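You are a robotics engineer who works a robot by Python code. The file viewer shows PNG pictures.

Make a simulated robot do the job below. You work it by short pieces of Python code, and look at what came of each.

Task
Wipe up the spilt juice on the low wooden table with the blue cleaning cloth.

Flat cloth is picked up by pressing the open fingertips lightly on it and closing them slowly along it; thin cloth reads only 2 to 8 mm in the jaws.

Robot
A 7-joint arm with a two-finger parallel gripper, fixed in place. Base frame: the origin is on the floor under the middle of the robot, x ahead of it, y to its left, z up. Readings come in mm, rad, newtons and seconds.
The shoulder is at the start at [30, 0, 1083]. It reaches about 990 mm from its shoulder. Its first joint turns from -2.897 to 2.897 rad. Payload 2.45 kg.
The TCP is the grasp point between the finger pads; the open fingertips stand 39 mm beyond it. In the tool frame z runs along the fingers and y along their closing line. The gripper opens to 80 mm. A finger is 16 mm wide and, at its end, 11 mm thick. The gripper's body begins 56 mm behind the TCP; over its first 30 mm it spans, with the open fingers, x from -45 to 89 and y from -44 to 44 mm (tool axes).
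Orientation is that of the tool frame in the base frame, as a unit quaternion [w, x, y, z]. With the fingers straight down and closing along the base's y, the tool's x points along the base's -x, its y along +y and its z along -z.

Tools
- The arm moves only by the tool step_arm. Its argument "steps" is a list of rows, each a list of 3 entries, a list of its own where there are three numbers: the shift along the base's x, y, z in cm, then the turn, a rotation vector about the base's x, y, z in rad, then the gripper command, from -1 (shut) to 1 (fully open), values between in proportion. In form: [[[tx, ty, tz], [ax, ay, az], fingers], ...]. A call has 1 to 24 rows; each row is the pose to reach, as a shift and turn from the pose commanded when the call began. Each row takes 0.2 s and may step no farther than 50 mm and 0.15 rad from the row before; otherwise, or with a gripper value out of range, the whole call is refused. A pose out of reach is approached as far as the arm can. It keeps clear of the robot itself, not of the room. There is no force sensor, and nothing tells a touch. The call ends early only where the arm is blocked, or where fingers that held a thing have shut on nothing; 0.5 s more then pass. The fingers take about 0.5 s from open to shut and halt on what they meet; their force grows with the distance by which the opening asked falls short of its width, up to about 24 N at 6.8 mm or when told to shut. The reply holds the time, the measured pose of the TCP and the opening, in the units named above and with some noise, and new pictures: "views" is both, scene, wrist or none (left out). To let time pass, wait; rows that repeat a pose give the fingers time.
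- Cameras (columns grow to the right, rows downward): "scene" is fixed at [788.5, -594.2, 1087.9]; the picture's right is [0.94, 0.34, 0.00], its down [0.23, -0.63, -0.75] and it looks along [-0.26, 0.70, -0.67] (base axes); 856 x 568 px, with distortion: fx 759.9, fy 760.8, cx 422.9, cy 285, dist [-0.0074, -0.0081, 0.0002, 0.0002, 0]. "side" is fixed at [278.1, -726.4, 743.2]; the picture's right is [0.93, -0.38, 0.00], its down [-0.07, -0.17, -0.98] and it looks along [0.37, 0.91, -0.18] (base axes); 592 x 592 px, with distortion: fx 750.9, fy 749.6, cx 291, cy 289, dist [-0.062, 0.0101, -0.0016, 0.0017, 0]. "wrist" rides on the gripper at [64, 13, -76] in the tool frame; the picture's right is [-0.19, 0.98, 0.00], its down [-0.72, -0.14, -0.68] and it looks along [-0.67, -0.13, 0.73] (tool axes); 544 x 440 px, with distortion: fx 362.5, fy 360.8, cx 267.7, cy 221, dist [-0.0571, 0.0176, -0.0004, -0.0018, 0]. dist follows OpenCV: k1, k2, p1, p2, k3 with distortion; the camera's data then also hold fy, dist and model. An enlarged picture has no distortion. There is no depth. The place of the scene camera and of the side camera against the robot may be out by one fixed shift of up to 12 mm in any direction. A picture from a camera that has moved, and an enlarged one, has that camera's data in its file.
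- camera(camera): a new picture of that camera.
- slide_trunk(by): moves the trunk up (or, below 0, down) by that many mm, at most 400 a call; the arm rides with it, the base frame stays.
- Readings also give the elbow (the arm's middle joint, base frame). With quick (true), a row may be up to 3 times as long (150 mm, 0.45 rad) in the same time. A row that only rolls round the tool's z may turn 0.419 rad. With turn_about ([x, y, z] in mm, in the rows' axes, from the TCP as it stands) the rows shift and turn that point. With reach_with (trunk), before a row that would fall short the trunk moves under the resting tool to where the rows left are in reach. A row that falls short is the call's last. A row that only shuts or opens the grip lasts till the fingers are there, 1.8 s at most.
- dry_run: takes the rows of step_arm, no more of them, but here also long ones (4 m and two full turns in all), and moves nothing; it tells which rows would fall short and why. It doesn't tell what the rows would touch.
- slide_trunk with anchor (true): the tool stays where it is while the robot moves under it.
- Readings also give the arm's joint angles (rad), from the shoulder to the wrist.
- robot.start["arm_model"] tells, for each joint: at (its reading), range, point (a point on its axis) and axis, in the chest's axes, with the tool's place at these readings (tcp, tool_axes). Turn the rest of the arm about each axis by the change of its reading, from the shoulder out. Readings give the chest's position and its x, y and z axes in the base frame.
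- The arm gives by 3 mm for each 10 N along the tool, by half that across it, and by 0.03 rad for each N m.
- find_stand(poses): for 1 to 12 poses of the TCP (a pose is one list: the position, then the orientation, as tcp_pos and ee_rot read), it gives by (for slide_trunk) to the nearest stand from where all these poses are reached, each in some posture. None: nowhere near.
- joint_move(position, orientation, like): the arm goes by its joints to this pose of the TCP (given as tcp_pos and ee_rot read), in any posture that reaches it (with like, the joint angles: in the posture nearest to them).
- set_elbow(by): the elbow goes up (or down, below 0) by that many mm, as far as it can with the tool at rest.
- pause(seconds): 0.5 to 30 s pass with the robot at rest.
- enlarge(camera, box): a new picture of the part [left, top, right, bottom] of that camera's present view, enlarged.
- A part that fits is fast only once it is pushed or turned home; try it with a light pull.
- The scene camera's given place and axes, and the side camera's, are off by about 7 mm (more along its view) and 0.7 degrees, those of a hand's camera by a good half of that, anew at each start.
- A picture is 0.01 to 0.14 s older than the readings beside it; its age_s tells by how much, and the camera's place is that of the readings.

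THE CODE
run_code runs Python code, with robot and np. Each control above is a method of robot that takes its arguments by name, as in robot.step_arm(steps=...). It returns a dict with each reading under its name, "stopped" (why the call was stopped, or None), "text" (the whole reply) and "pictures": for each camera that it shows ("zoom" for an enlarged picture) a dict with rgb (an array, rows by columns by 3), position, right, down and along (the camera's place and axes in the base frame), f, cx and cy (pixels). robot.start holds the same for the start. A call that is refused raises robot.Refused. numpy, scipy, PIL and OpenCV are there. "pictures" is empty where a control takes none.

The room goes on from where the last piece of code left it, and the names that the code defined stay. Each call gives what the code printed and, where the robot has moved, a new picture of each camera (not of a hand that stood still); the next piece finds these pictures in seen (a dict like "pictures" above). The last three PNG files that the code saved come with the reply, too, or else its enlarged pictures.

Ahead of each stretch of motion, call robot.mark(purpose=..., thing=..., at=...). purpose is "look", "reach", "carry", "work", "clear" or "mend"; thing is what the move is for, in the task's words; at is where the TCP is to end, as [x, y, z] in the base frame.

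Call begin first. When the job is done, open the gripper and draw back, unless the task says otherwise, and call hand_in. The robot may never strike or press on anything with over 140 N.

Request:
begin()

```text
The code runs in /workdir/runs/start0.
time: 0.0
tcp_pos: [508.2, 61.8, 655.0]
ee_rot: [0.001, 0.001, 1.0, 0.0]
gripper_width: 80.1
joint angles: [-0.162, 1.126, -0.037, 1.855, 0.208, 0.166, -0.058]
elbow: [409.1, 60.0, 1218.6]
trunk travel left (down, up): [-112.0, 428.0]
chest position: [-0.2, -0.1, 1082.3]
chest axes: [[1.0, -0.0004, -0.0003], [0.0004, 1.0, -0.0001], [0.0003, 0.0001, 1.0]]
at 0 s; pictures: scene, wrist, side
```

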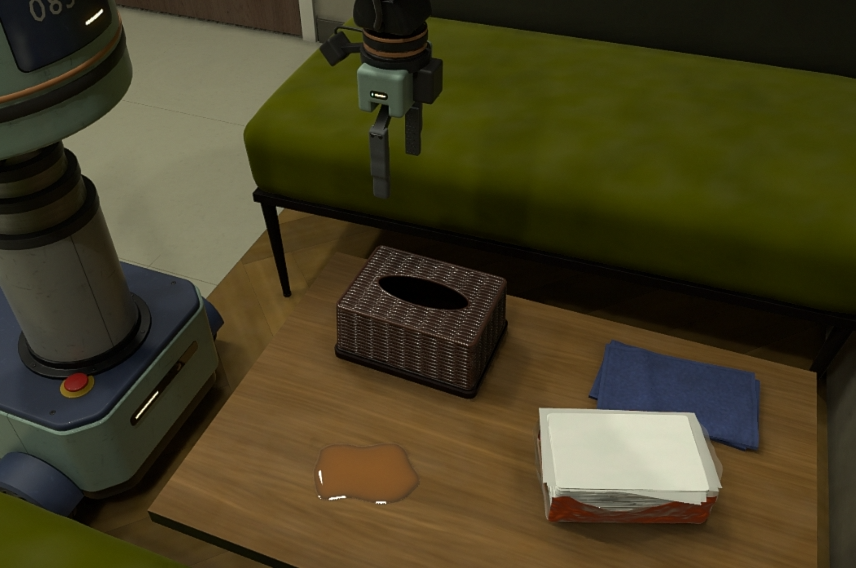

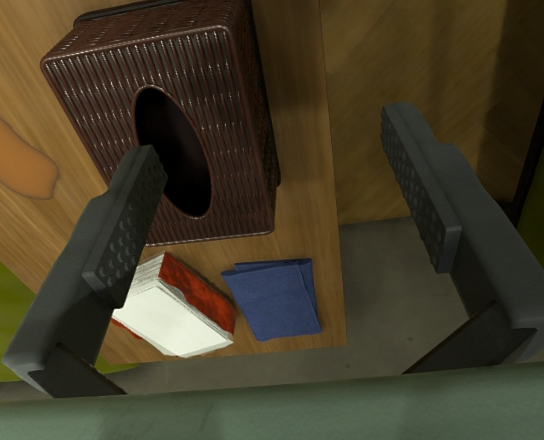

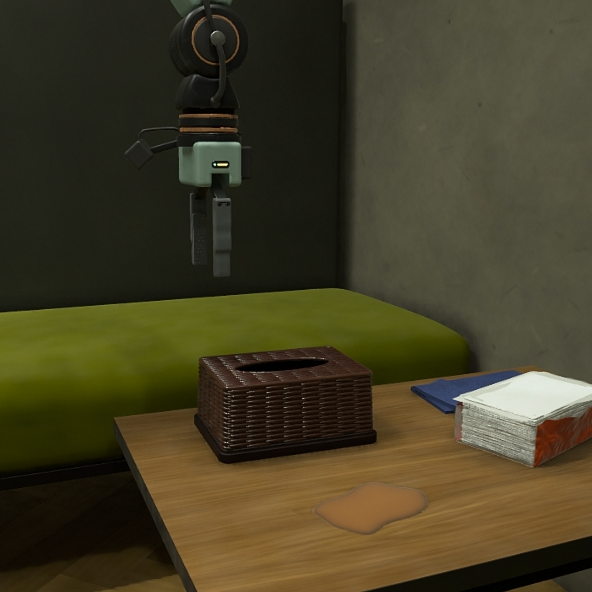

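```python
import cv2, json
from PIL import Image
S=robot.start
print({k:(v if k not in('pictures',) else None) for k,v in S.items()})
for k,p in S['pictures'].items():
    print(k,{a:b for a,b in p.items() if a!='rgb'})
    Image.fromarray(p['rgb']).save(f'/tmp/start_{k}.png')
z1=robot.enlarge(camera='scene',box=[570,320,790,470])
z2=robot.enlarge(camera='side',box=[395,340,592,470])
z3=robot.enlarge(camera='wrist',box=[200,235,360,365])
for z in (z1,z2,z3): print({a:b for a,b in z['pictures']['zoom'].items() if a!='rgb'}, z['pictures']['zoom']['rgb'].shape)
```

```text
{'stopped': None, 'text': 'time: 0.0\ntcp_pos: [508.2, 61.8, 655.0]\nee_rot: [0.001, 0.001, 1.0, 0.0]\ngripper_width: 80.1\njoint angles: [-0.162, 1.126, -0.037, 1.855, 0.208, 0.166, -0.058]\nelbow: [409.1, 60.0, 1218.6]\ntrunk travel left (down, up): [-112.0, 428.0]\nchest position: [-0.2, -0.1, 1082.3]\nchest axes: [[1.0, -0.0004, -0.0003], [0.0004, 1.0, -0.0001], [0.0003, 0.0001, 1.0]]', 'time': 0.0, 'tcp_pos': [508.2, 61.8, 655.0], 'ee_rot': [0.001, 0.001, 1.0, 0.0], 'gripper_width': 80.1, 'joint angles': [-0.162, 1.126, -0.037, 1.855, 0.208, 0.166, -0.058], 'elbow': [409.1, 60.0, 1218.6], 'trunk travel left (down, up)': [-112.0, 428.0], 'chest position': [-0.2, -0.1, 1082.3], 'chest axes': [[1.0, -0.0004, -0.0003], [0.0004, 1.0, -0.0001], [0.0003, 0.0001, 1.0]], 'pictures': None, 'arm_model': {'at': [-0.16214, 1.12574, -0.03735, 1.85476, 0.20787, 0.16493, -0.05847], 'range': [[-2.86234, 2.86234], [-1.46608, 2.05949], [-2.56563, 2.56563], [0.03491, 2.56563], [-2.86234, 2.86234], [-2.00713, 2.00713], [-3.00197, 3.00197]], 'point': [[29.7, -0.1, -172.8], [29.6, -0.1, 0.3], [138.0, 17.7, 52.7], [407.9, 60.3, 139.4], [466.1, 65.1, 27.6], [507.9, 62.7, -223.5], [508.0, 62.7, -293.5]], 'axis': [[0.0003, 0.0001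, -1.0], [-0.1615, 0.9869, 0.0], [0.8906, 0.1457, 0.4309], [-0.1455, 0.9888, -0.0336], [0.1642, -0.0094, -0.9864], [0.0589, 0.9983, 0.0003], [0.0002, 0.0003, -1.0]], 'slides': [False, False, False, False, False, False, False], 'tcp': [508.0, 62.8, -427.2], 'tool_axes': [[-1.0, 0.0006, -0.0002], [0.0006, 1.0, 0.0003], [0.0002, 0.0003, -1.0]]}}
scene {'position': array([ 788.5, -594.2, 1087.9]), 'right': array([0.9388, 0.3445, 0.    ]), 'down': array([ 0.2295, -0.6256, -0.7457]), 'along': array([-0.2569,  0.7   , -0.6663]), 'f': 759.9, 'cx': 422.9, 'cy': 285.0, 'fy': 760.8, 'dist': array([-0.0074, -0.0081,  0.0002,  0.0002,  0.    ]), 'model': 'radial', 'age_s': 0.043}
wrist {'position': array([443.1,  74.9, 731.5]), 'right': array([0.1959, 0.9807, 0.0012]), 'down': array([ 0.7171, -0.1442,  0.6819]), 'along': array([ 0.6688, -0.1327, -0.7314]), 'f': 362.5, 'cx': 267.7, 'cy': 221.0, 'fy': 360.8, 'dist': array([-0.0571,  0.0176, -0.0004, -0.0018,  0.    ]), 'model': 'radial', 'age_s': 0.045}
side {'position': array([ 278.1, -726.4,  743.2]), 'right': array([ 0.9269, -0.3753,  0.    ]), 'down': array([-0.0683, -0.1687, -0.9833]), 'along': array([ 0.3691,  0.9114, -0.182 ]), 'f': 750.9, 'cx': 291.0, 'cy': 289.0, 'fy': 749.6, 'dist': array([-0.062 ,  0.0101, -0.0016,  0.0017,  0.    ]), 'model': 'radial', 'age_s': 0.048}
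{'position': array([ 788.5, -594.2, 1087.9]), 'right': array([0.9388, 0.3445, 0.    ]), 'down': array([ 0.2295, -0.6256, -0.7457]), 'along': array([-0.2569,  0.7   , -0.6663]), 'f': 2876.7, 'cx': -547.1, 'cy': -132.6, 'age_s': 0.043} (569, 856, 3)
{'position': array([ 278.1, -726.4,  743.2]), 'right': array([ 0.9269, -0.3753,  0.    ]), 'down': array([-0.0683, -0.1687, -0.9833]), 'along': array([ 0.3691,  0.9114, -0.182 ]), 'f': 2217.3, 'cx': -307.6, 'cy': -51.3, 'age_s': 0.048} (592, 592, 3)
{'position': array([443.1,  74.9, 731.5]), 'right': array([0.1959, 0.9807, 0.0012]), 'down': array([ 0.7171, -0.1442,  0.6819]), 'along': array([ 0.6688, -0.1327, -0.7314]), 'f': 1207.1, 'cx': 229.6, 'cy': -47.0, 'age_s': 0.045} (442, 544, 3)
at 0 s; pictures: start_scene.png, start_wrist.png, start_side.png
```

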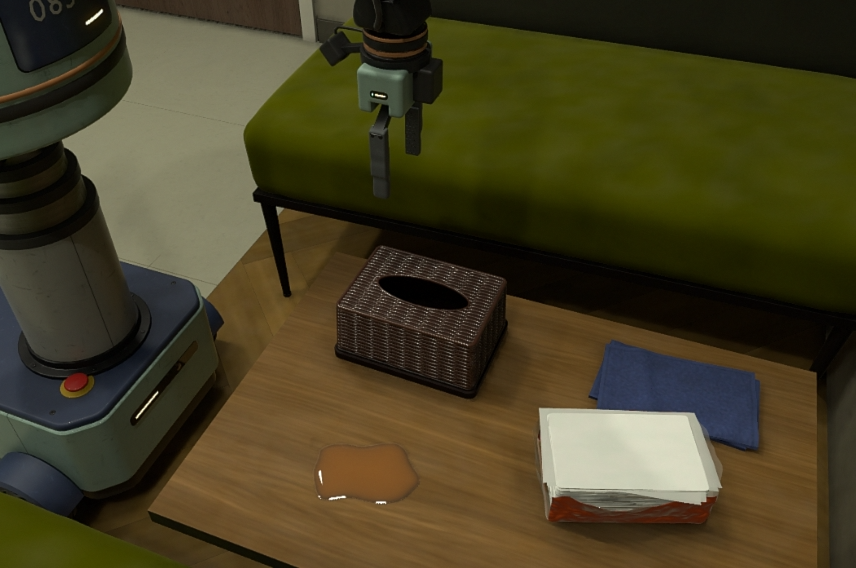

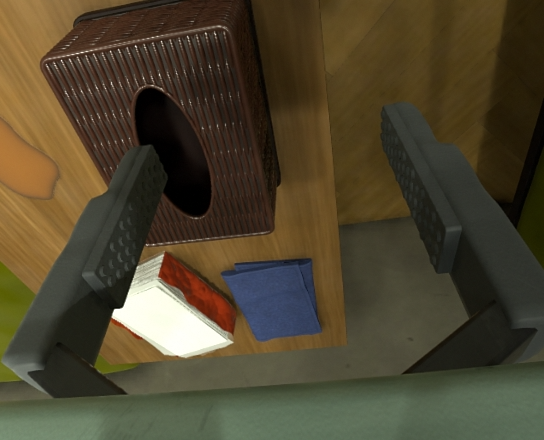

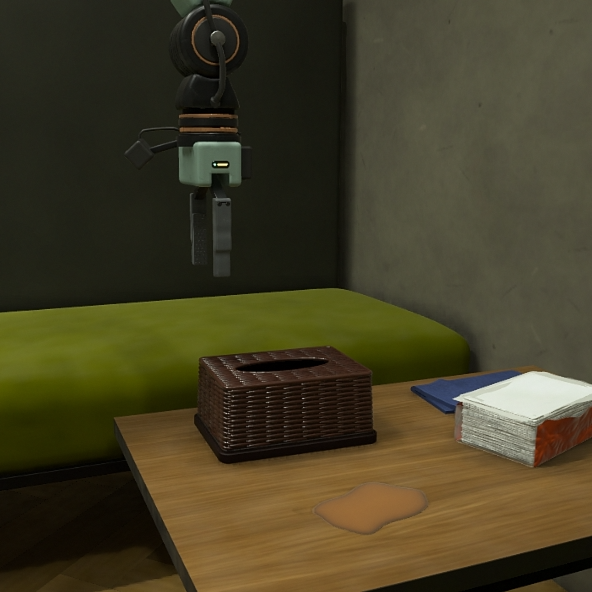

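```python
for i,z in enumerate((z1,z2,z3)): Image.fromarray(z['pictures']['zoom']['rgb']).save(f'/tmp/z{i}.png')
```

```text
at 0 s; pictures: z0.png, z1.png, z2.png
```

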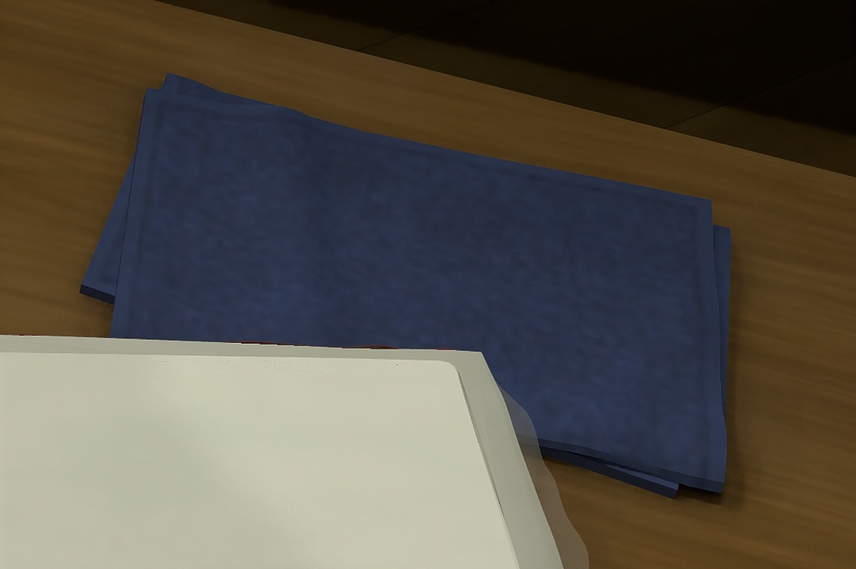

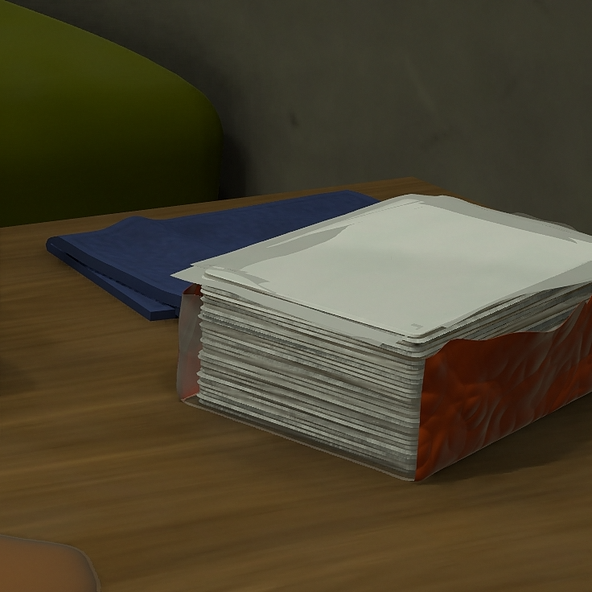

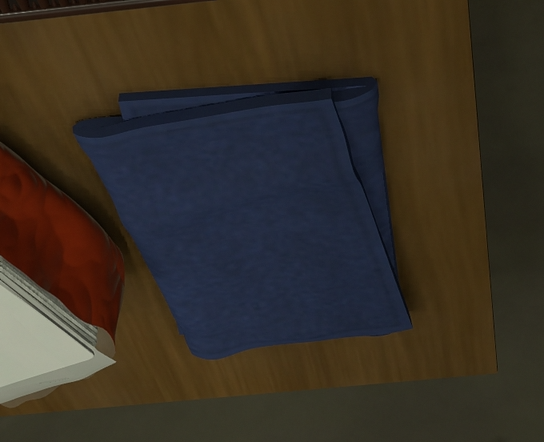

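```python
def ray(p,uv):
    u,v=uv
    K=np.array([[p['f'],0,p['cx']],[0,p.get('fy',p['f']),p['cy']],[0,0,1.]])
    d=np.array(p.get('dist',np.zeros(5)),float)
    x,y=cv2.undistortPoints(np.array([[[u,v]]],float),K,d)[0,0]
    r=x*np.array(p['right'])+y*np.array(p['down'])+np.array(p['along'])
    return np.array(p['position'],float),r/np.linalg.norm(r)
def tri(*obs):
    A=np.zeros((3,3));b=np.zeros(3);R=[ray(*o) for o in obs]
    for o,r in R:
        M=np.eye(3)-np.outer(r,r);A+=M;b+=M@o
    X=np.linalg.solve(A,b)
    return X.round(1),[round(float(np.linalg.norm(np.cross(X-o,r))),1) for o,r in R]
def onz(p,uv,z):
    o,r=ray(p,uv);return (o+r*(z-o[2])/r[2]).round(1)
def proj(p,X):
    X=np.atleast_2d(np.array(X,float))-p['position']
    C=np.stack([X@p['right'],X@p['down'],X@p['along']],1)
    K=np.array([[p['f'],0,p['cx']],[0,p.get('fy',p['f']),p['cy']],[0,0,1.]])
    return cv2.projectPoints(C,np.zeros(3),np.zeros(3),K,np.array(p.get('dist',np.zeros(5)),float))[0][:,0]
sc,wr,sd=[S['pictures'][k] for k in('scene','wrist','side')]
Z1,Z2,Z3=[z['pictures']['zoom'] for z in (z1,z2,z3)]
print('cloth bottom corner near', tri((Z1,(80,292)),(Z2,(150,320)),(Z3,(119,94))))
print('cloth far-left', tri((Z1,(167,74)),(Z2,(47,242)),(Z3,(377,83))))
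print('cloth top far right',tri((Z1,(711,199)),(Z3,(411,327)),(Z2,(349,191))))
print('cloth top near right',tri((Z1,(724,485)),(Z3,(197,355))))
print('table corner far right',tri((sc,(817,372)),(Z3,(497,373)),(Z2,(413,177))))
print('table far left',tri((sc,(332,251)),(sd,(114,417))))
print('box corner',tri((sc,(474,398)),(sd,(377,442))))
print('box corner',tri((sc,(335,355)),(sd,(222,463))))
print('box top',tri((sc,(337,304)),(sd,(224,389)),(wr,(41,62))))
print('finger',tri((sc,(381,197)),(sd,(222,276))),tri((sc,(414,154)),(sd,(199,264))))
z4=robot.enlarge(camera='scene',box=[290,420,440,520])
z5=robot.enlarge(camera='side',box=[300,450,445,570])
z6=robot.enlarge(camera='scene',box=[310,30,470,210])
```

```text
cloth bottom corner near (array([766. , -26.1, 442.1]), [7.2, 9.2, 5.0])
cloth far-left (array([775.2,  67. , 444.9]), [6.7, 9.3, 5.0])
cloth top far right (array([933.5,  63.7, 451.8]), [7.2, 5.3, 10.3])
cloth top near right (array([948.1, -40.6, 449.8]), [0.6, 0.6])
table corner far right (array([1002.1,  100. ,  441.4]), [7.6, 5.7, 11.3])
table far left (array([397.6, 112. , 438.7]), [1.6, 1.6])
box corner (array([651.2, -58.7, 432.7]), [3.9, 3.9])
box corner (array([479. , -54.9, 435. ]), [3.9, 3.9])
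box top (array([485.7, -60.8, 519.2]), [6.6, 7.9, 5.4])
finger (array([508.2,  32.3, 608.7]), [3.2, 3.2]) (array([509.7, 129.4, 607.4]), [4.0, 4.0])
at 0 s; pictures: 005_zoom.png, 006_zoom.png, 007_zoom.png
```

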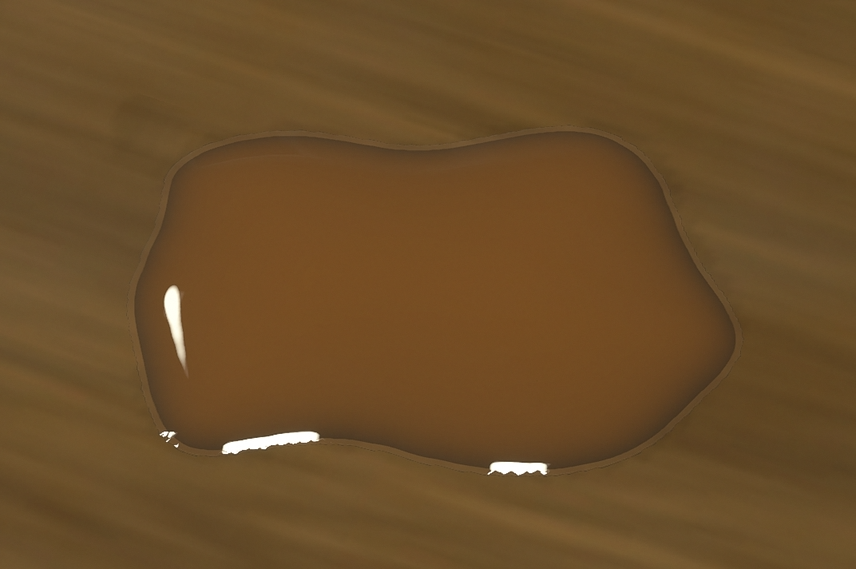

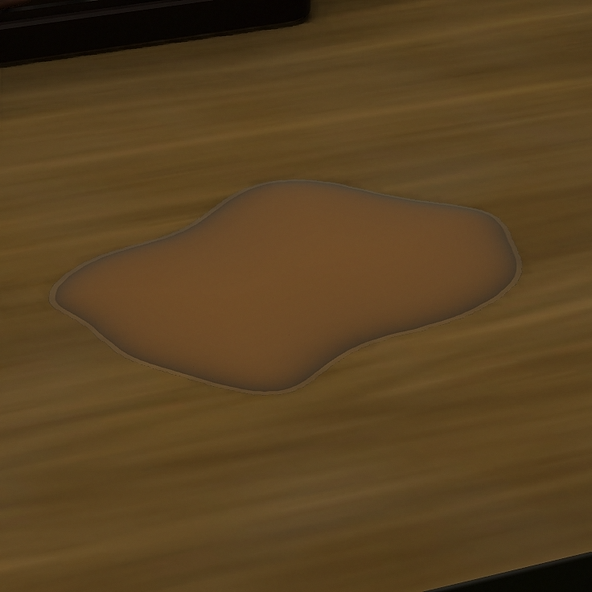

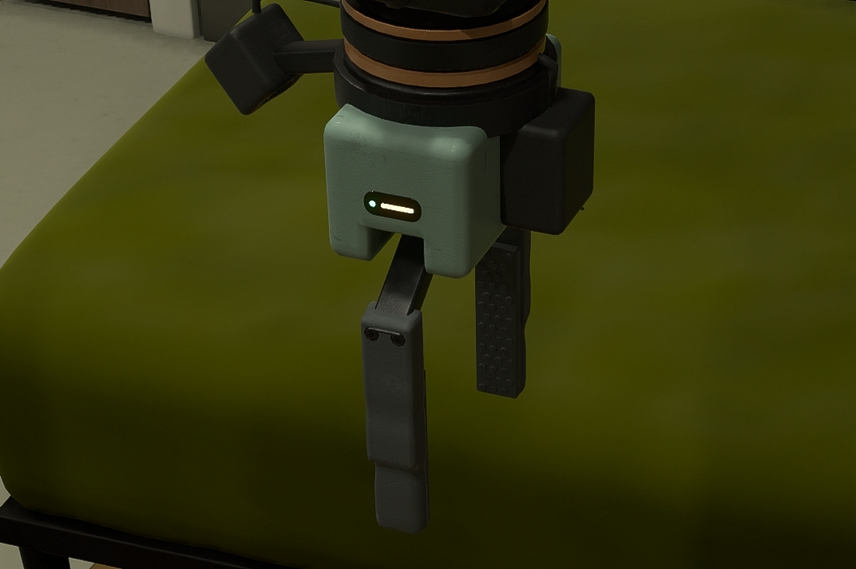

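```python
Z4,Z5,Z6=[z['pictures']['zoom'] for z in (z4,z5,z6)]
Z7=robot.enlarge(camera='side',box=[150,160,275,285])['pictures']['zoom']
Z8=robot.enlarge(camera='side',box=[185,310,385,490])['pictures']['zoom']
Z9=robot.enlarge(camera='scene',box=[310,235,530,405])['pictures']['zoom']
```

```text
at 0 s; pictures: 008_zoom.png, 009_zoom.png, 010_zoom.png
```

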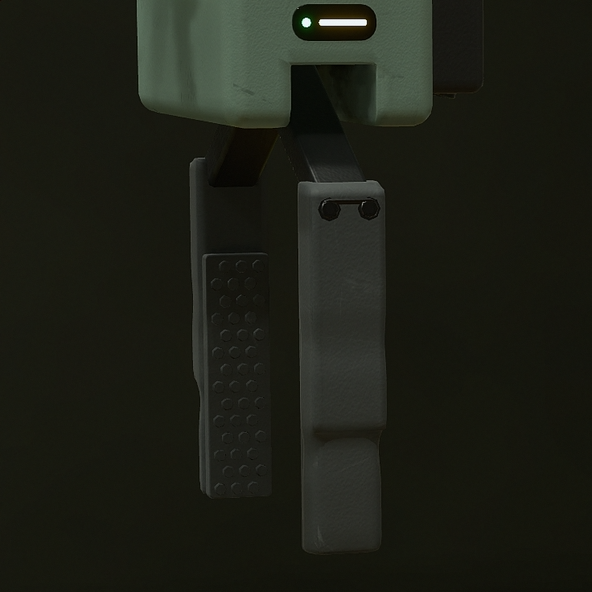

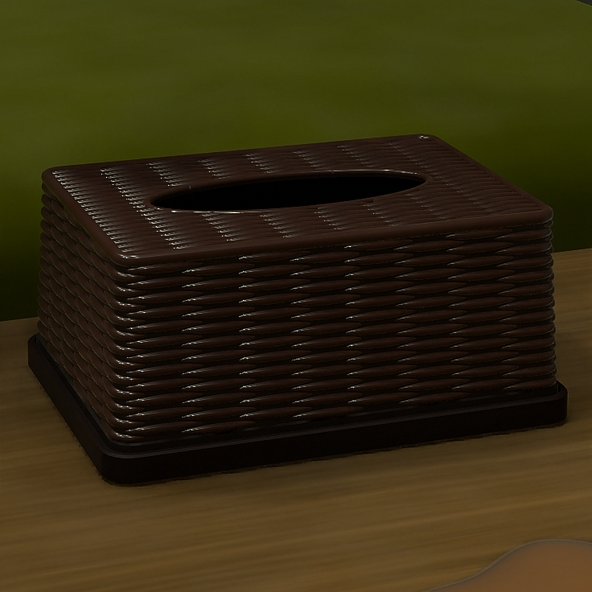

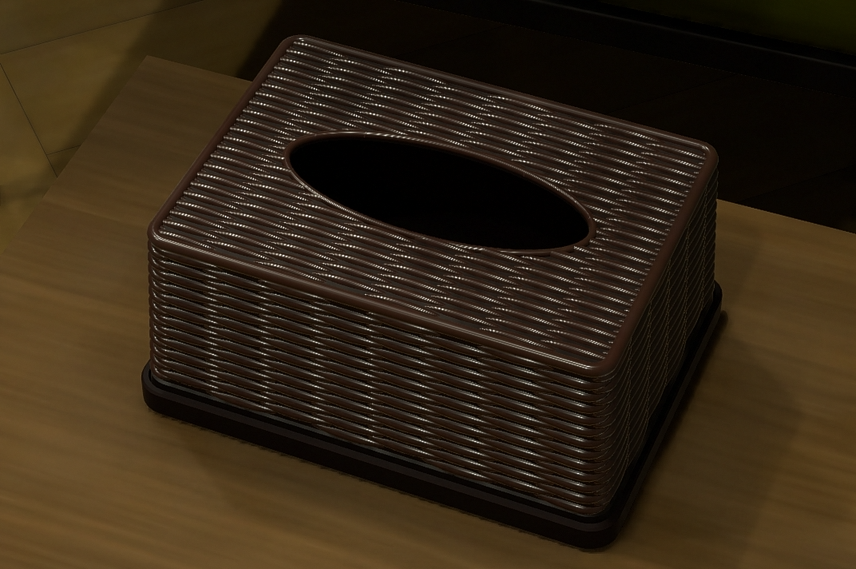

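```python
Z10=robot.enlarge(camera='wrist',box=[360,85,480,285])['pictures']['zoom']
Z11=robot.enlarge(camera='wrist',box=[0,40,240,234])['pictures']['zoom']
Z12=robot.enlarge(camera='scene',box=[756,330,856,400])['pictures']['zoom']
```

```text
at 0 s; pictures: 011_zoom.png, 012_zoom.png, 013_zoom.png
```

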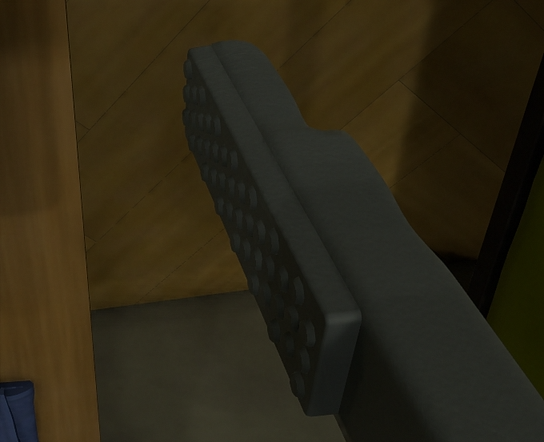

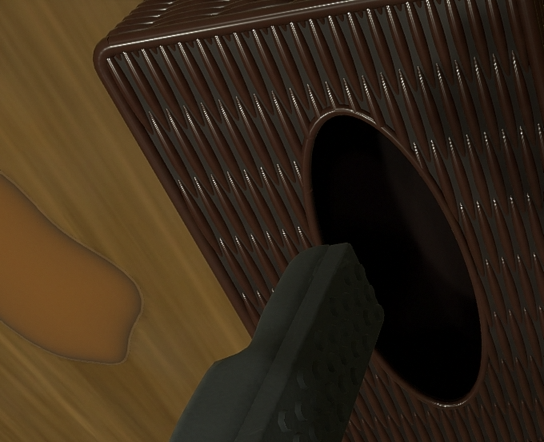

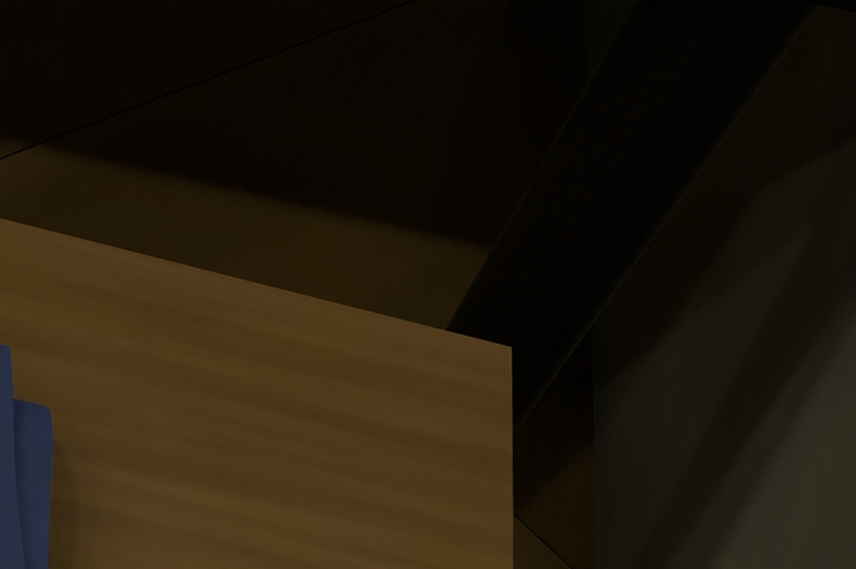

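```python
from scipy.optimize import least_squares
from scipy.spatial.transform import Rotation as Ro
def q2R(q): return Ro.from_quat([q[1],q[2],q[3],q[0]]).as_matrix()
def R2q(R):
    q=Ro.from_matrix(R).as_quat();return [q[3],q[0],q[1],q[2]]
def corr(p,c,sh=np.zeros(3)):
    A=np.stack([p['right'],p['down'],p['along']],1)
    B=A@Ro.from_rotvec(c[3:]).as_matrix()
    q={k:v for k,v in p.items()}
    q['position']=np.array(p['position'])+A@c[:3]+sh
    q['right'],q['down'],q['along']=B.T
    return q
def T(r,x): return np.array(r['tcp_pos'])+q2R(r['ee_rot'])@np.array(x,float)
# pts: name -> (kind, obs) kind: 'free','table', or known xyz
pts={
 'tFR':('table',[('sc',Z12,(511.5,347)),('wr',Z3,(497,373)),('sd',Z2,(413,177))]),
 'tFL':('table',[('sc',Z9,(147,55)),('sd',sd,(114,417))]),
 'c0':('free',[('sc',Z1,(81,286)),('sd',Z2,(150,311)),('wr',Z3,(119,100))]),
 'c0b':('table',[('sc',Z1,(80,293)),('sd',Z2,(150,320)),('wr',Z3,(119,94))]),
 'cFR':('free',[('sc',Z1,(711,199)),('wr',Z3,(411,327)),('sd',Z2,(349,191))]),
 'ovL':('free',[('sc',Z9,(291,152)),('sd',Z8,(151,203)),('wr',Z11,(338,114))]),
 'ovR':('free',[('sc',Z9,(589,231)),('sd',Z8,(425,179)),('wr',Z11,(453,403))]),
 'f1':(T(S,(0,-50,38.5)),[('sc',Z6,(399,531)),('sd',Z7,(345,552))]),
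 'f2':(T(S,(0,40.5,39)),[('sc',Z6,(497,395)),('sd',Z7,(241,496))]),
 'f3':(T(S,(7.5,40.5,39)),[('wr',Z10,(190,48))]),
 'f4':(T(S,(7.5,-40.5,39)),[('wr',Z11,(349,242))]),
 'padtop':('free',[('sd',Z7,(207,254)),('wr',Z10,(328,322))]),
}
def fit(pts):
    names=[n for n in pts if isinstance(pts[n][0],str)]
    X0=[tri(*[(p,uv) for _,p,uv in pts[n][1]])[0] for n in names]
    x0=np.r_[np.zeros(21),440,np.ravel(X0)]
    def cams(x): return {'sc':(x[0:6],x[18:21]),'sd':(x[6:12],x[18:21]),'wr':(x[12:18],np.zeros(3))}
    def res(x,verbose=False):
        C=cams(x);r=[]
        s=np.array([3.5,3.5,6,.007,.007,.007])
        r+=list(x[0:6]/s)+list(x[6:12]/s)+list(x[12:18]/(s*.55))+list(x[18:21]/5)
        for n,(k,obs) in pts.items():
            X=x[22+3*names.index(n):][:3] if n in names else k
            if isinstance(k,str) and k=='table': r.append((X[2]-x[21])/.3)
            es=[]
            for c,p,uv in obs:
                o,d=ray(corr(p,*C[c]),uv);e=np.cross(X-o,d);r+=list(e/.7);es.append(round(np.linalg.norm(e),1))
            if verbose: print(n,np.round(X,1),es)
        return np.array(r)
    o=least_squares(res,x0,x_scale=np.r_[[1,1,1,.002,.002,.002]*3,np.ones(len(x0)-18)])
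    res(o.x,True);cov=np.linalg.inv(o.jac.T@o.jac)
    print('table z',o.x[21],np.sqrt(cov[21,21]));print(o.x[:21].round(3))
    return cams(o.x),o.x[21]
C,zt=fit(pts)
cs=lambda p:corr(p,*C['sc']); cd=lambda p:corr(p,*C['sd']); cw=lambda p:corr(p,*C['wr'])
print('puddle sc',[onz(cs(Z4),u,zt)[:2].tolist() for u in[(175,165),(290,130),(420,147),(570,127),(660,175),(741,340),(650,445),(540,474),(350,440),(190,453),(130,310)]])
print('puddle sd',[onz(cd(Z5),u,zt)[:2].tolist() for u in[(51,297),(290,180),(490,210),(521,270),(280,393)]])
print('cloth',[onz(cs(Z1),u,zt+10).tolist() for u in[(147,90),(711,199),(724,483)]],[onz(cw(Z3),u,zt+10).tolist() for u in[(74,132),(331,98),(411,327),(197,355)]])
print('pack',tri((cs(sc),(539,408)),(cd(Z2),(171,276))),tri((cs(sc),(549,521)),(cd(Z2),(416,482))),tri((cs(Z1),(481,352)),(cw(Z3),(116,362))),onz(cs(sc),(707,525),zt))
print('box',[onz(cs(Z9),u,zt).tolist() for u in[(146,408),(600,550),(722,305)]])
print('table',onz(cs(sc),(149,511),zt),onz(cs(sc),(294,567),zt))
```

```text
tFR [997.2  94.3 444.6] [np.float64(0.2), np.float64(0.2), np.float64(0.1)]
tFL [400.7  99.3 444.7] [np.float64(0.5), np.float64(0.4)]
c0 [763.8 -30.2 447.6] [np.float64(0.5), np.float64(0.5), np.float64(0.2)]
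c0b [763.9 -30.4 444.6] [np.float64(0.4), np.float64(0.3), np.float64(0.1)]
cFR [929.7  58.8 454.8] [np.float64(0.5), np.float64(0.3), np.float64(0.4)]
ovL [512.8 -11.9 520.9] [np.float64(0.4), np.float64(0.4), np.float64(0.3)]
ovR [618.5 -15.1 520.7] [np.float64(0.8), np.float64(0.7), np.float64(0.2)]
f1 [508.2  11.8 616.5] [np.float64(0.5), np.float64(0.9)]
f2 [508.4 102.3 616. ] [np.float64(0.5), np.float64(0.3)]
f3 [500.9 102.3 616. ] [np.float64(0.6)]
f4 [500.7  21.3 616. ] [np.float64(0.5)]
padtop [500.9 101.7 676. ] [np.float64(0.1), np.float64(0.1)]
table z 444.61785218398666 1.450040824580702
[-3.415e+00 -1.257e+00  6.192e+00 -0.000e+00 -4.000e-03 -4.000e-03
  4.203e+00 -5.660e-01 -4.053e+00  3.000e-03  4.000e-03 -4.000e-03
  1.600e-02 -2.259e+00  5.850e-01 -1.000e-03 -1.000e-03 -1.000e-03
 -1.245e+00 -3.376e+00  6.950e-01]
puddle sc [[521.5, -193.7], [537.6, -179.6], [561.1, -174.7], [584.7, -161.2], [603.8, -165.3], [629.5, -192.4], [622.4, -217.3], [607.1, -228.9], [574.3, -234.2], [550.0, -246.0], [527.7, -224.0]]
puddle sd [[521.1, -194.4], [594.7, -162.9], [629.0, -193.1], [619.6, -220.5], [546.9, -247.8]]
cloth [[767.8, 46.0, 454.6], [929.7, 59.7, 454.6], [937.4, -44.4, 454.6]] [[769.7, -48.0, 454.6], [769.0, 45.9, 454.6], [929.5, 58.7, 454.6], [935.1, -38.6, 454.6]]
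pack (array([ 722.1, -102.2,  490.6]), [0.3, 0.3]) (array([ 758.9, -191.6,  443.6]), [0.1, 0.1]) (array([867.2, -55.7, 492. ]), [0.0, 0.0]) [ 898.7 -144.7  444.6]
box [[481.5, -73.0, 444.6], [645.8, -78.1, 444.6], [652.3, 44.0, 444.6]]
table [ 400.3 -315.3  444.6] [ 555.9 -317.1  444.6]
at 0 s; pictures: none, as the robot has not moved
```

```python
R0=np.diag([-1.,1,-1])
def Rt(tilt,yaw=0): return Ro.from_euler('z',yaw,degrees=True).as_matrix()@Ro.from_euler('y',-tilt,degrees=True).as_matrix()@R0
print(Rt(30)[:,2])
for x in (820,835,850):
  for t in (10,15,20,25,30,35):
    R=Rt(t,2);tip=np.array([x,7,451.]);p=tip-R@np.array([7,0,39])
    r=robot.find_stand(poses=[list(p)+R2q(R)])
    print(x,t,p.round(),r['text'][:150])
```

```text
[ 0.5        0.        -0.8660254]
820 10 [820.   7. 491.] by: None
820 15 [817.   7. 490.] by: None
820 20 [813.   7. 490.] by: None
820 25 [810.   7. 489.] by: None
820 30 [807.   7. 488.] by: None
820 35 [803.   6. 487.] by: -100.0
835 10 [835.   7. 491.] by: None
835 15 [832.   7. 490.] by: None
835 20 [828.   7. 490.] by: None
835 25 [825.   7. 489.] by: None
835 30 [822.   7. 488.] by: None
835 35 [818.   6. 487.] by: None
850 10 [850.   7. 491.] by: None
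850 15 [847.   7. 490.] by: None
850 20 [843.   7. 490.] by: None
850 25 [840.   7. 489.] by: None
850 30 [837.   7. 488.] by: None
850 35 [833.   6. 487.] by: None
at 0 s; pictures: scene, wrist, side
```

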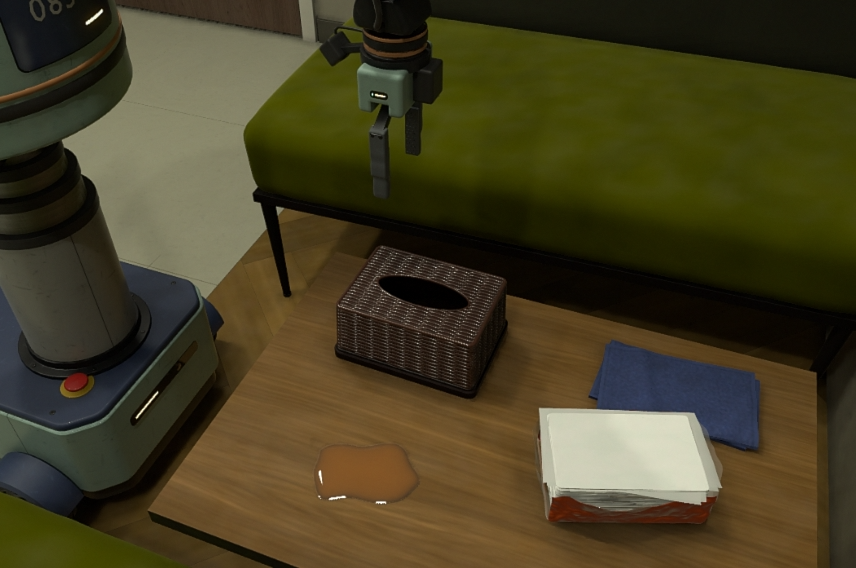

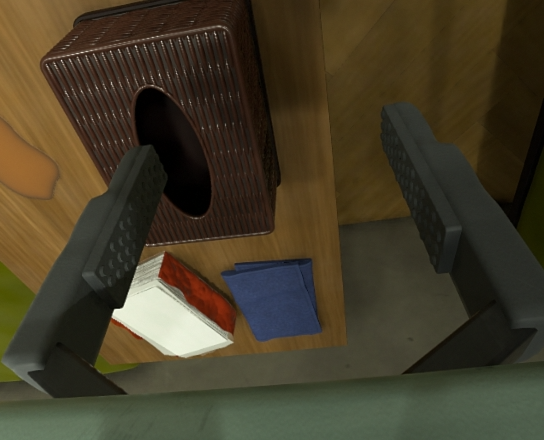

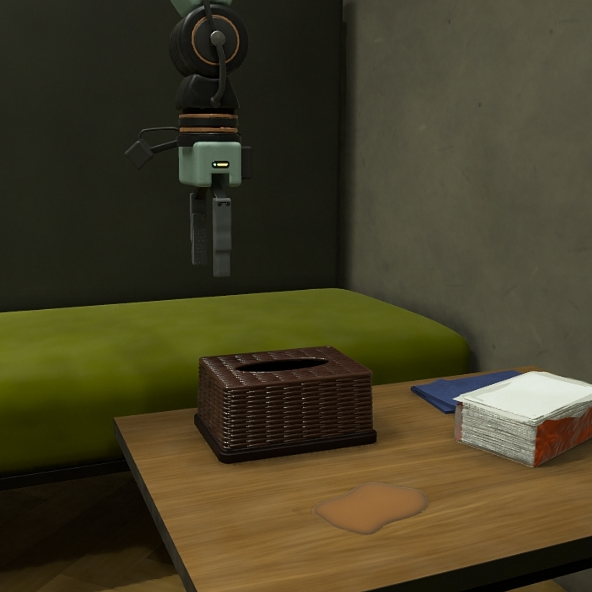

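```python
am=S['arm_model']
def fk(q):
    R=np.eye(3);t=np.zeros(3);P=[]
    for i in range(7):
        p=np.array(am['point'][i]);a=np.array(am['axis'][i]);a/=np.linalg.norm(a)
        P.append(R@p+t)
        Ri=Ro.from_rotvec(a*(q[i]-am['at'][i])).as_matrix()
        t=t+R@(p-Ri@p);R=R@Ri
    return R@np.array(am['tcp'])+t,R@np.array(am['tool_axes']).T,P
for q4 in (0.035,.2,.4,.5,.6,.8,1.0):
    q=list(am['at']);q[3]=q4;P=fk(q)[2];print(q4,np.linalg.norm(P[5]-P[1]).round())
p0=np.array(S['tcp_pos']);Rc=q2R(S['ee_rot'])
for x in (790,805,820,835,850):
  for t in (15,20,25,30,35,40,45):
    R=Rt(t,2);tip=np.array([x,7,449.+111]);p=tip-R@np.array([7,0,39])
    r=robot.dry_run(steps=[[list((p-p0)/10),list(Ro.from_matrix(R@Rc.T).as_rotvec()),1]])
    w=p-R[:,2]*204
    print(x,t,round(np.linalg.norm(w-[30,0,1083])),r['text'][:230].replace('\n',' | '))
```

```text
0.035 781.0
0.2 784.0
0.4 780.0
0.5 775.0
0.6 769.0
0.8 749.0
1.0 723.0
790 15 760 every row is in reach
790 20 743 every row is in reach
790 25 728 every row is in reach
790 30 715 every row is in reach
790 35 703 every row is in reach
790 40 694 every row is in reach
790 45 687 every row is in reach
805 15 774 every row is in reach
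805 20 757 every row is in reach
805 25 742 every row is in reach
805 30 728 every row is in reach
805 35 717 every row is in reach
805 40 707 every row is in reach
805 45 700 every row is in reach
820 15 788 would fall short: row 1 (row 1: the arm is stretched; short by 8.0 mm and 0.0 rad; the last pose is in reach with the trunk moved by -50.0 mm; with reach_with the robot looks for a place from which the rows are in reach)
820 20 771 every row is in reach
820 25 756 every row is in reach
820 30 742 every row is in reach
820 35 730 every row is in reach
820 40 720 every row is in reach
820 45 713 every row is in reach
835 15 802 would fall short: row 1 (row 1: the arm is stretched; short by 25.0 mm and 0.017 rad; the last pose is in reach with the trunk moved by -100.0 mm; with reach_with the robot looks for a place from which the rows are in reach)
835 20 785 would fall short: row 1 (row 1: the arm is stretched; short by 4.0 mm and 0.0 rad; another posture of the arm reaches the last pose; with reach_with the robot looks for a place from which the rows are in reach)
835 25 770 every row is in reach
835 30 756 every row is in reach
835 35 744 every row is in reach
835 40 734 every row is in reach
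835 45 726 every row is in reach
850 15 816 would fall short: row 1 (row 1: the arm is stretched; short by 42.0 mm and 0.035 rad; no clear posture reaches the last pose from here; with reach_with the robot looks for a place from which the rows are in reach)
850 20 799 would fall short: row 1 (row 1: the arm is stretched; short by 22.0 mm and 0.017 rad; the last pose is in reach with the trunk moved by -50.0 mm; with reach_with the robot looks for a place from which the rows are in reach)
850 25 783 every row is in reach
850 30 769 every row is in reach
850 35 757 every row is in reach
850 40 747 every row is in reach
850 45 739 every row is in reach
at 0 s; pictures: scene, wrist, side
```

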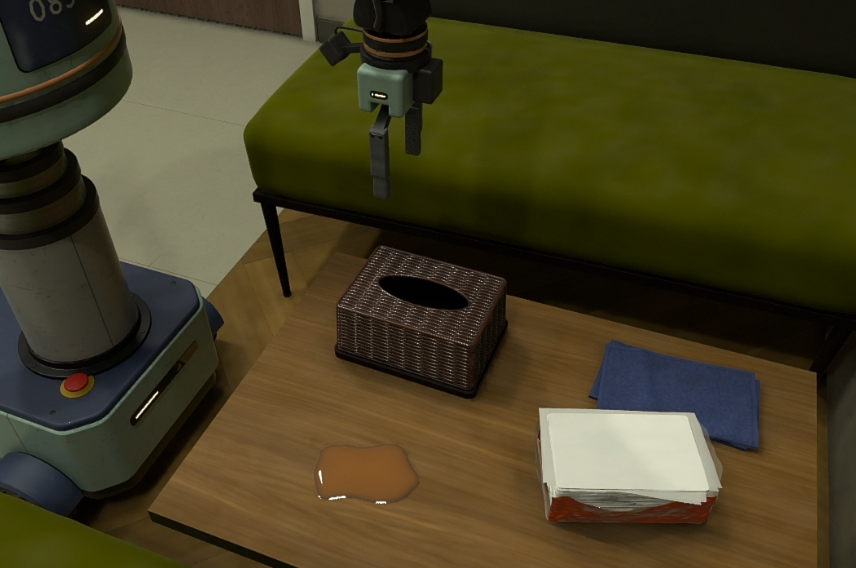

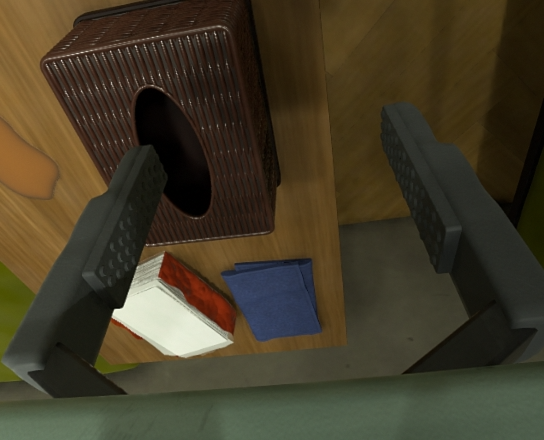

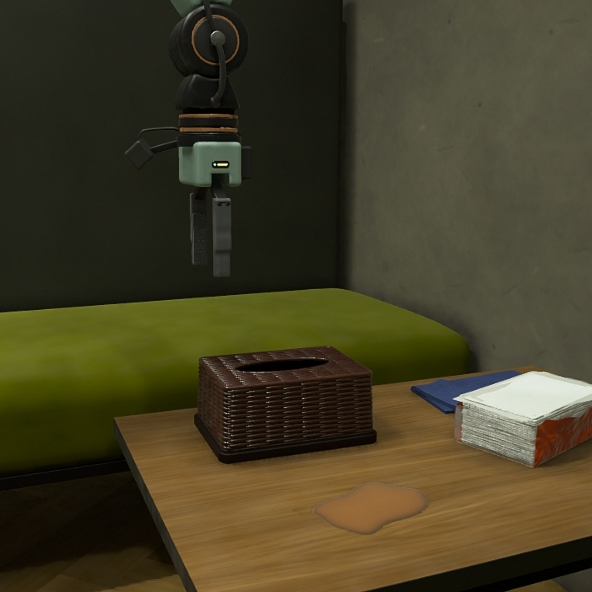

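```python
cmd={'p':np.array(S['tcp_pos'],float),'R':R0.copy(),'g':1.0}
def g_of(w): return float(np.clip(w/40-1,-1,1))
def rows_of(poses):
    return [[list(map(float,(np.array(p)-cmd['p'])/10)),list(map(float,Ro.from_matrix(R@cmd['R'].T).as_rotvec())),float(g)] for p,R,g in poses]
def run(poses,**kw):
    r=robot.step_arm(steps=rows_of(poses),**kw)
    p,R,g=poses[-1];cmd.update(p=np.array(p,float),R=R,g=g)
    print(r['text'].replace('\n',' | '),'STOP' ,r['stopped'],'cmd',cmd['p'].round(1));return r
def seg(a,b,n,ease=True):
    (p0,Ra,g0),(p1,Rb,g1)=a,b;rv=Ro.from_matrix(Rb@Ra.T).as_rotvec();out=[]
    for i in range(1,n+1):
        s=i/n
        if ease: s=s*s*(3-2*s)
        out.append((np.array(p0)+(np.array(p1)-p0)*s,Ro.from_rotvec(rv*s).as_matrix()@Ra,g0+(g1-g0)*s))
    return out
cur=lambda:(cmd['p'].copy(),cmd['R'].copy(),cmd['g'])
Rg=Rt(30,3)
TIP=np.array([7,0,39.])
pg=np.array([838,6,451.])-Rg@TIP
robot.mark(purpose='reach',thing='blue cleaning cloth',at=list(map(float,pg)))
r1=run(seg(cur(),(pg+[0,0,150],Rg,g_of(64)),12),views='both')
r2=robot.slide_trunk(by=-105);print(r2['text']);cmd['p'][2]-=105
```

```text
time: 3.0 | tcp_pos: [823.9, 7.4, 638.4] | ee_rot: [0.256, -0.023, 0.966, 0.008] | gripper_width: 64.9 | joint angles: [-0.002, 1.531, -0.003, 0.852, 0.124, 0.243, -0.157] | elbow: [438.0, 2.8, 1059.9] | joints allow a turn about the tool's z of: [3.84, -3.665] | trunk travel left (down, up): [-112.0, 428.0] | chest position: [-0.2, -0.1, 1082.3] | chest axes: [[1.0, 0.0013, -0.0005], [-0.0013, 1.0, -0.0001], [0.0005, 0.0001, 1.0]] STOP None cmd [824.6   5.3 638.3]
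time: 5.1
tcp_pos: [824.4, 6.2, 533.5]
ee_rot: [0.257, -0.027, 0.966, 0.005]
gripper_width: 64.9
joint angles: [-0.005, 1.527, -0.009, 0.859, 0.126, 0.236, -0.164]
elbow: [437.3, 2.6, 955.1]
trunk travel left (down, up): [-7.0, 533.0]
chest position: [0.9, 0.2, 976.7]
chest axes: [[1.0, 0.0002, -0.0004], [-0.0002, 1.0, 0.0], [0.0004, 0.0, 1.0]]
at 5 s; pictures: scene, wrist, side
```

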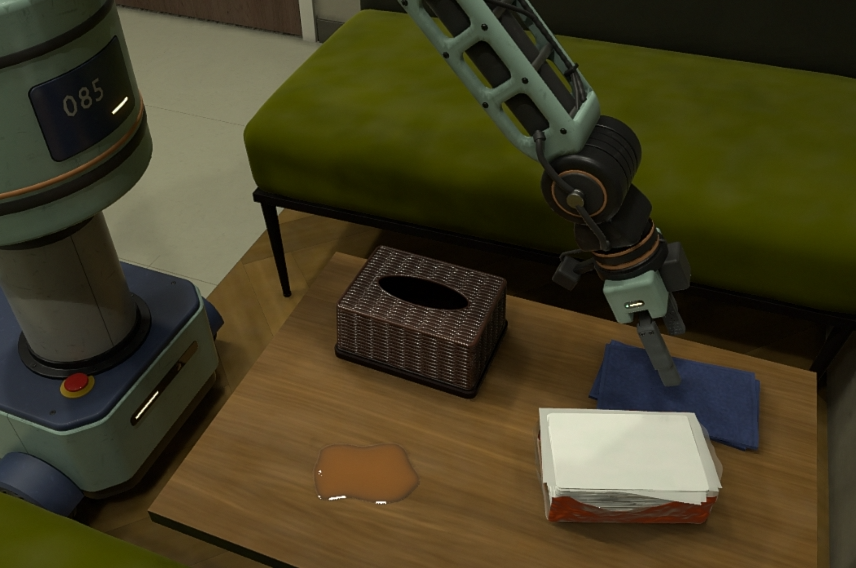

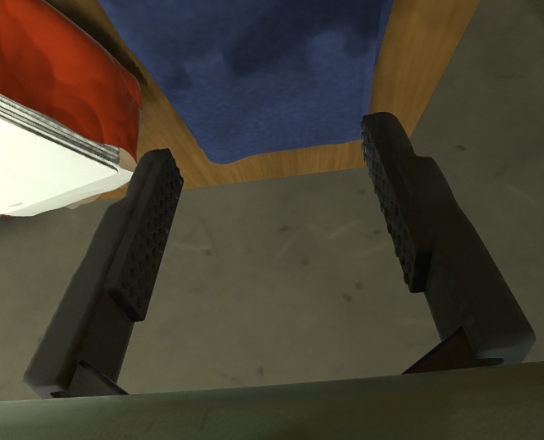

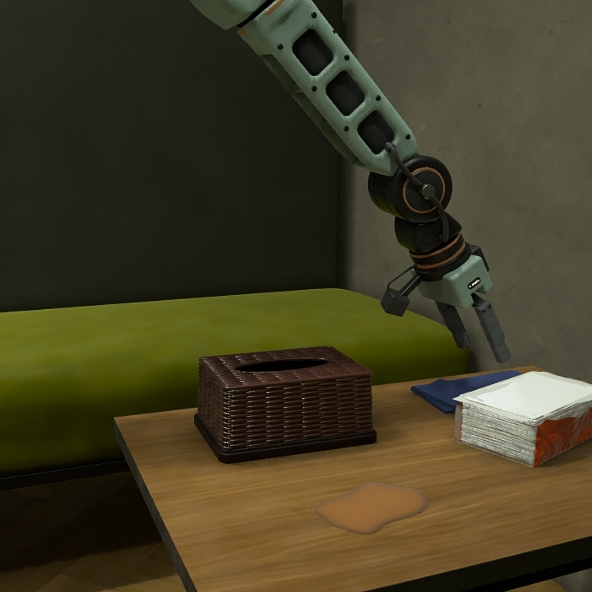

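```python
W2=seen['wrist']
a=robot.enlarge(camera='side',box=[410,315,530,435]);A1=a['pictures']['zoom']
b=robot.enlarge(camera='scene',box=[590,300,740,400]);A2=b['pictures']['zoom']
c=robot.enlarge(camera='wrist',box=[320,80,440,177]);A3=c['pictures']['zoom']
print(a['text'],b['text'])
h=64.9/2
print('side',proj(cd(A1),[T(r2,(0,-h-10,38.5)),T(r2,(0,h+.5,39))]))
print('scene',proj(cs(A2),[T(r2,(0,-h-10,38.5)),T(r2,(0,h+.5,39))]))
print('wrist',proj(cw(A3),[T(r2,(7.5,h+.5,39)),T(r2,(7.5,h+.5,42)),[929.7,58.8,454.8],[997.2,94.3,444.6]]))
```

```text
4.87 times; it has an f, cx and cy of its own 5.68 times; it has an f, cx and cy of its own
side [[481.16448208 231.01883106]
 [284.71427522 161.60024196]]
scene [[492.26837557 493.60139349]
 [516.87867374 204.97058168]]
wrist [[189.4160939  156.94620392]
 [181.95315848 138.79320582]
 [185.80146192 274.32646394]
 [325.97545925 387.53498686]]
at 5 s; pictures: 072_zoom.png, 073_zoom.png, 074_zoom.png
```

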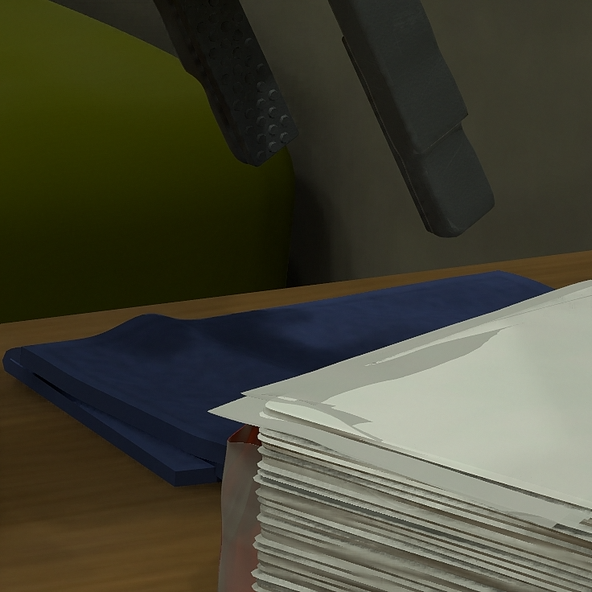

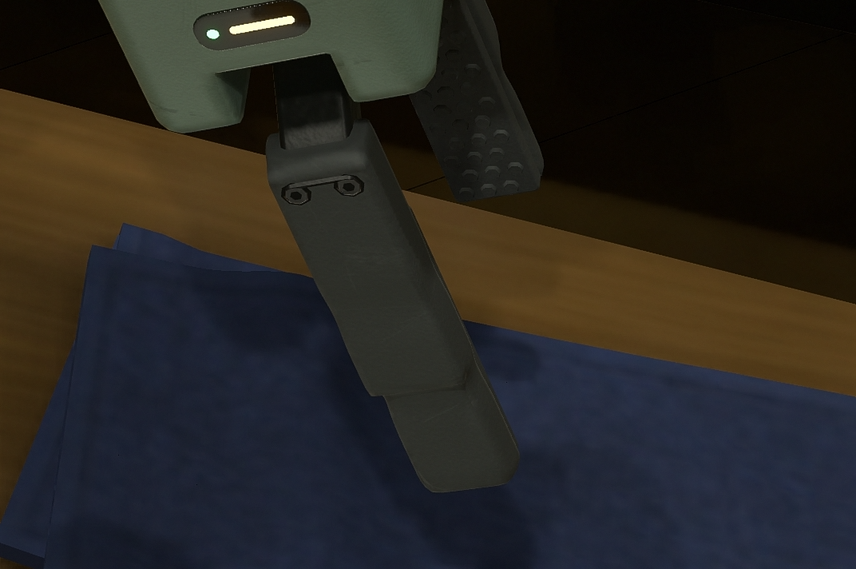

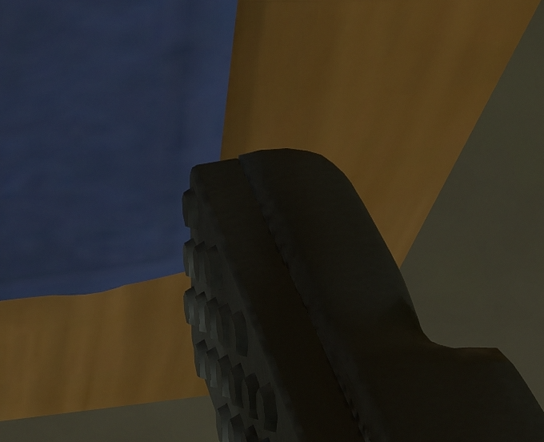

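```python
pts['g1']=(T(r2,(0,-h-10,38.5)),[('sc',A2,(470,489)),('sd',A1,(474,224))])
pts['g2']=(T(r2,(0,h+.5,39)),[('sc',A2,(500,196)),('sd',A1,(278,154))])
C,zt=fit(pts)
W1=r1['pictures']['wrist']
im=cv2.resize(W1['rgb'],None,fx=2,fy=2,interpolation=cv2.INTER_CUBIC);Image.fromarray(im).save('/tmp/w1.png')
print('cloth',[onz(cs(Z1),u,zt+10).tolist() for u in[(147,90),(711,199),(724,483)]],[onz(cw(Z3),u,zt+10).tolist() for u in[(74,132),(331,98),(411,327),(197,355)]])
print('edges W2',[onz(cw(W2),u,zt+9).tolist() for u in[(100,2),(150,78),(212,162),(391,2),(375,70)]])
```

```text
tFR [1001.9   96.3  442.2] [np.float64(0.1), np.float64(0.2), np.float64(0.6)]
tFL [399.7 100.5 442.4] [np.float64(0.5), np.float64(0.7)]
c0 [766.3 -29.8 445.3] [np.float64(0.5), np.float64(0.5), np.float64(0.2)]
c0b [766.4 -30.  442.2] [np.float64(0.4), np.float64(0.3), np.float64(0.1)]
cFR [933.8  60.4 452.3] [np.float64(0.7), np.float64(0.3), np.float64(0.4)]
ovL [513.  -12.  519.7] [np.float64(0.5), np.float64(0.3), np.float64(0.3)]
ovR [619.6 -15.  519.4] [np.float64(0.8), np.float64(0.7), np.float64(0.3)]
f1 [508.2  11.8 616.5] [np.float64(0.7), np.float64(0.9)]
f2 [508.4 102.3 616. ] [np.float64(0.8), np.float64(0.1)]
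f3 [500.9 102.3 616. ] [np.float64(0.5)]
f4 [500.7  21.3 616. ] [np.float64(0.4)]
padtop [500.8 101.8 676.1] [np.float64(0.1), np.float64(0.1)]
g1 [845.8 -35.3 500.3] [np.float64(1.1), np.float64(0.6)]
g2 [842.   40.  499.5] [np.float64(0.6), np.float64(0.7)]
table z 442.24553812968134 0.721400715938514
[-2.278e+00 -1.978e+00  2.232e+00 -2.000e-03 -5.000e-03 -5.000e-03
  3.893e+00  1.970e-01 -7.704e+00  1.000e-03  3.000e-03 -3.000e-03
 -2.030e-01 -2.244e+00  4.280e-01 -1.000e-03  2.000e-03 -2.000e-03
 -3.280e-01 -5.918e+00  2.555e+00]
cloth [[770.3, 47.4, 452.2], [933.9, 61.5, 452.2], [941.8, -43.5, 452.2]] [[772.5, -47.8, 452.2], [771.7, 46.8, 452.2], [933.5, 60.2, 452.2], [939.1, -37.9, 452.2]]
edges W2 [[814.2, -43.1, 451.2], [853.9, -42.4, 451.2], [939.5, -36.8, 451.2], [833.4, 58.1, 451.2], [870.6, 58.3, 451.2]]
at 5 s; pictures: w1.png
```

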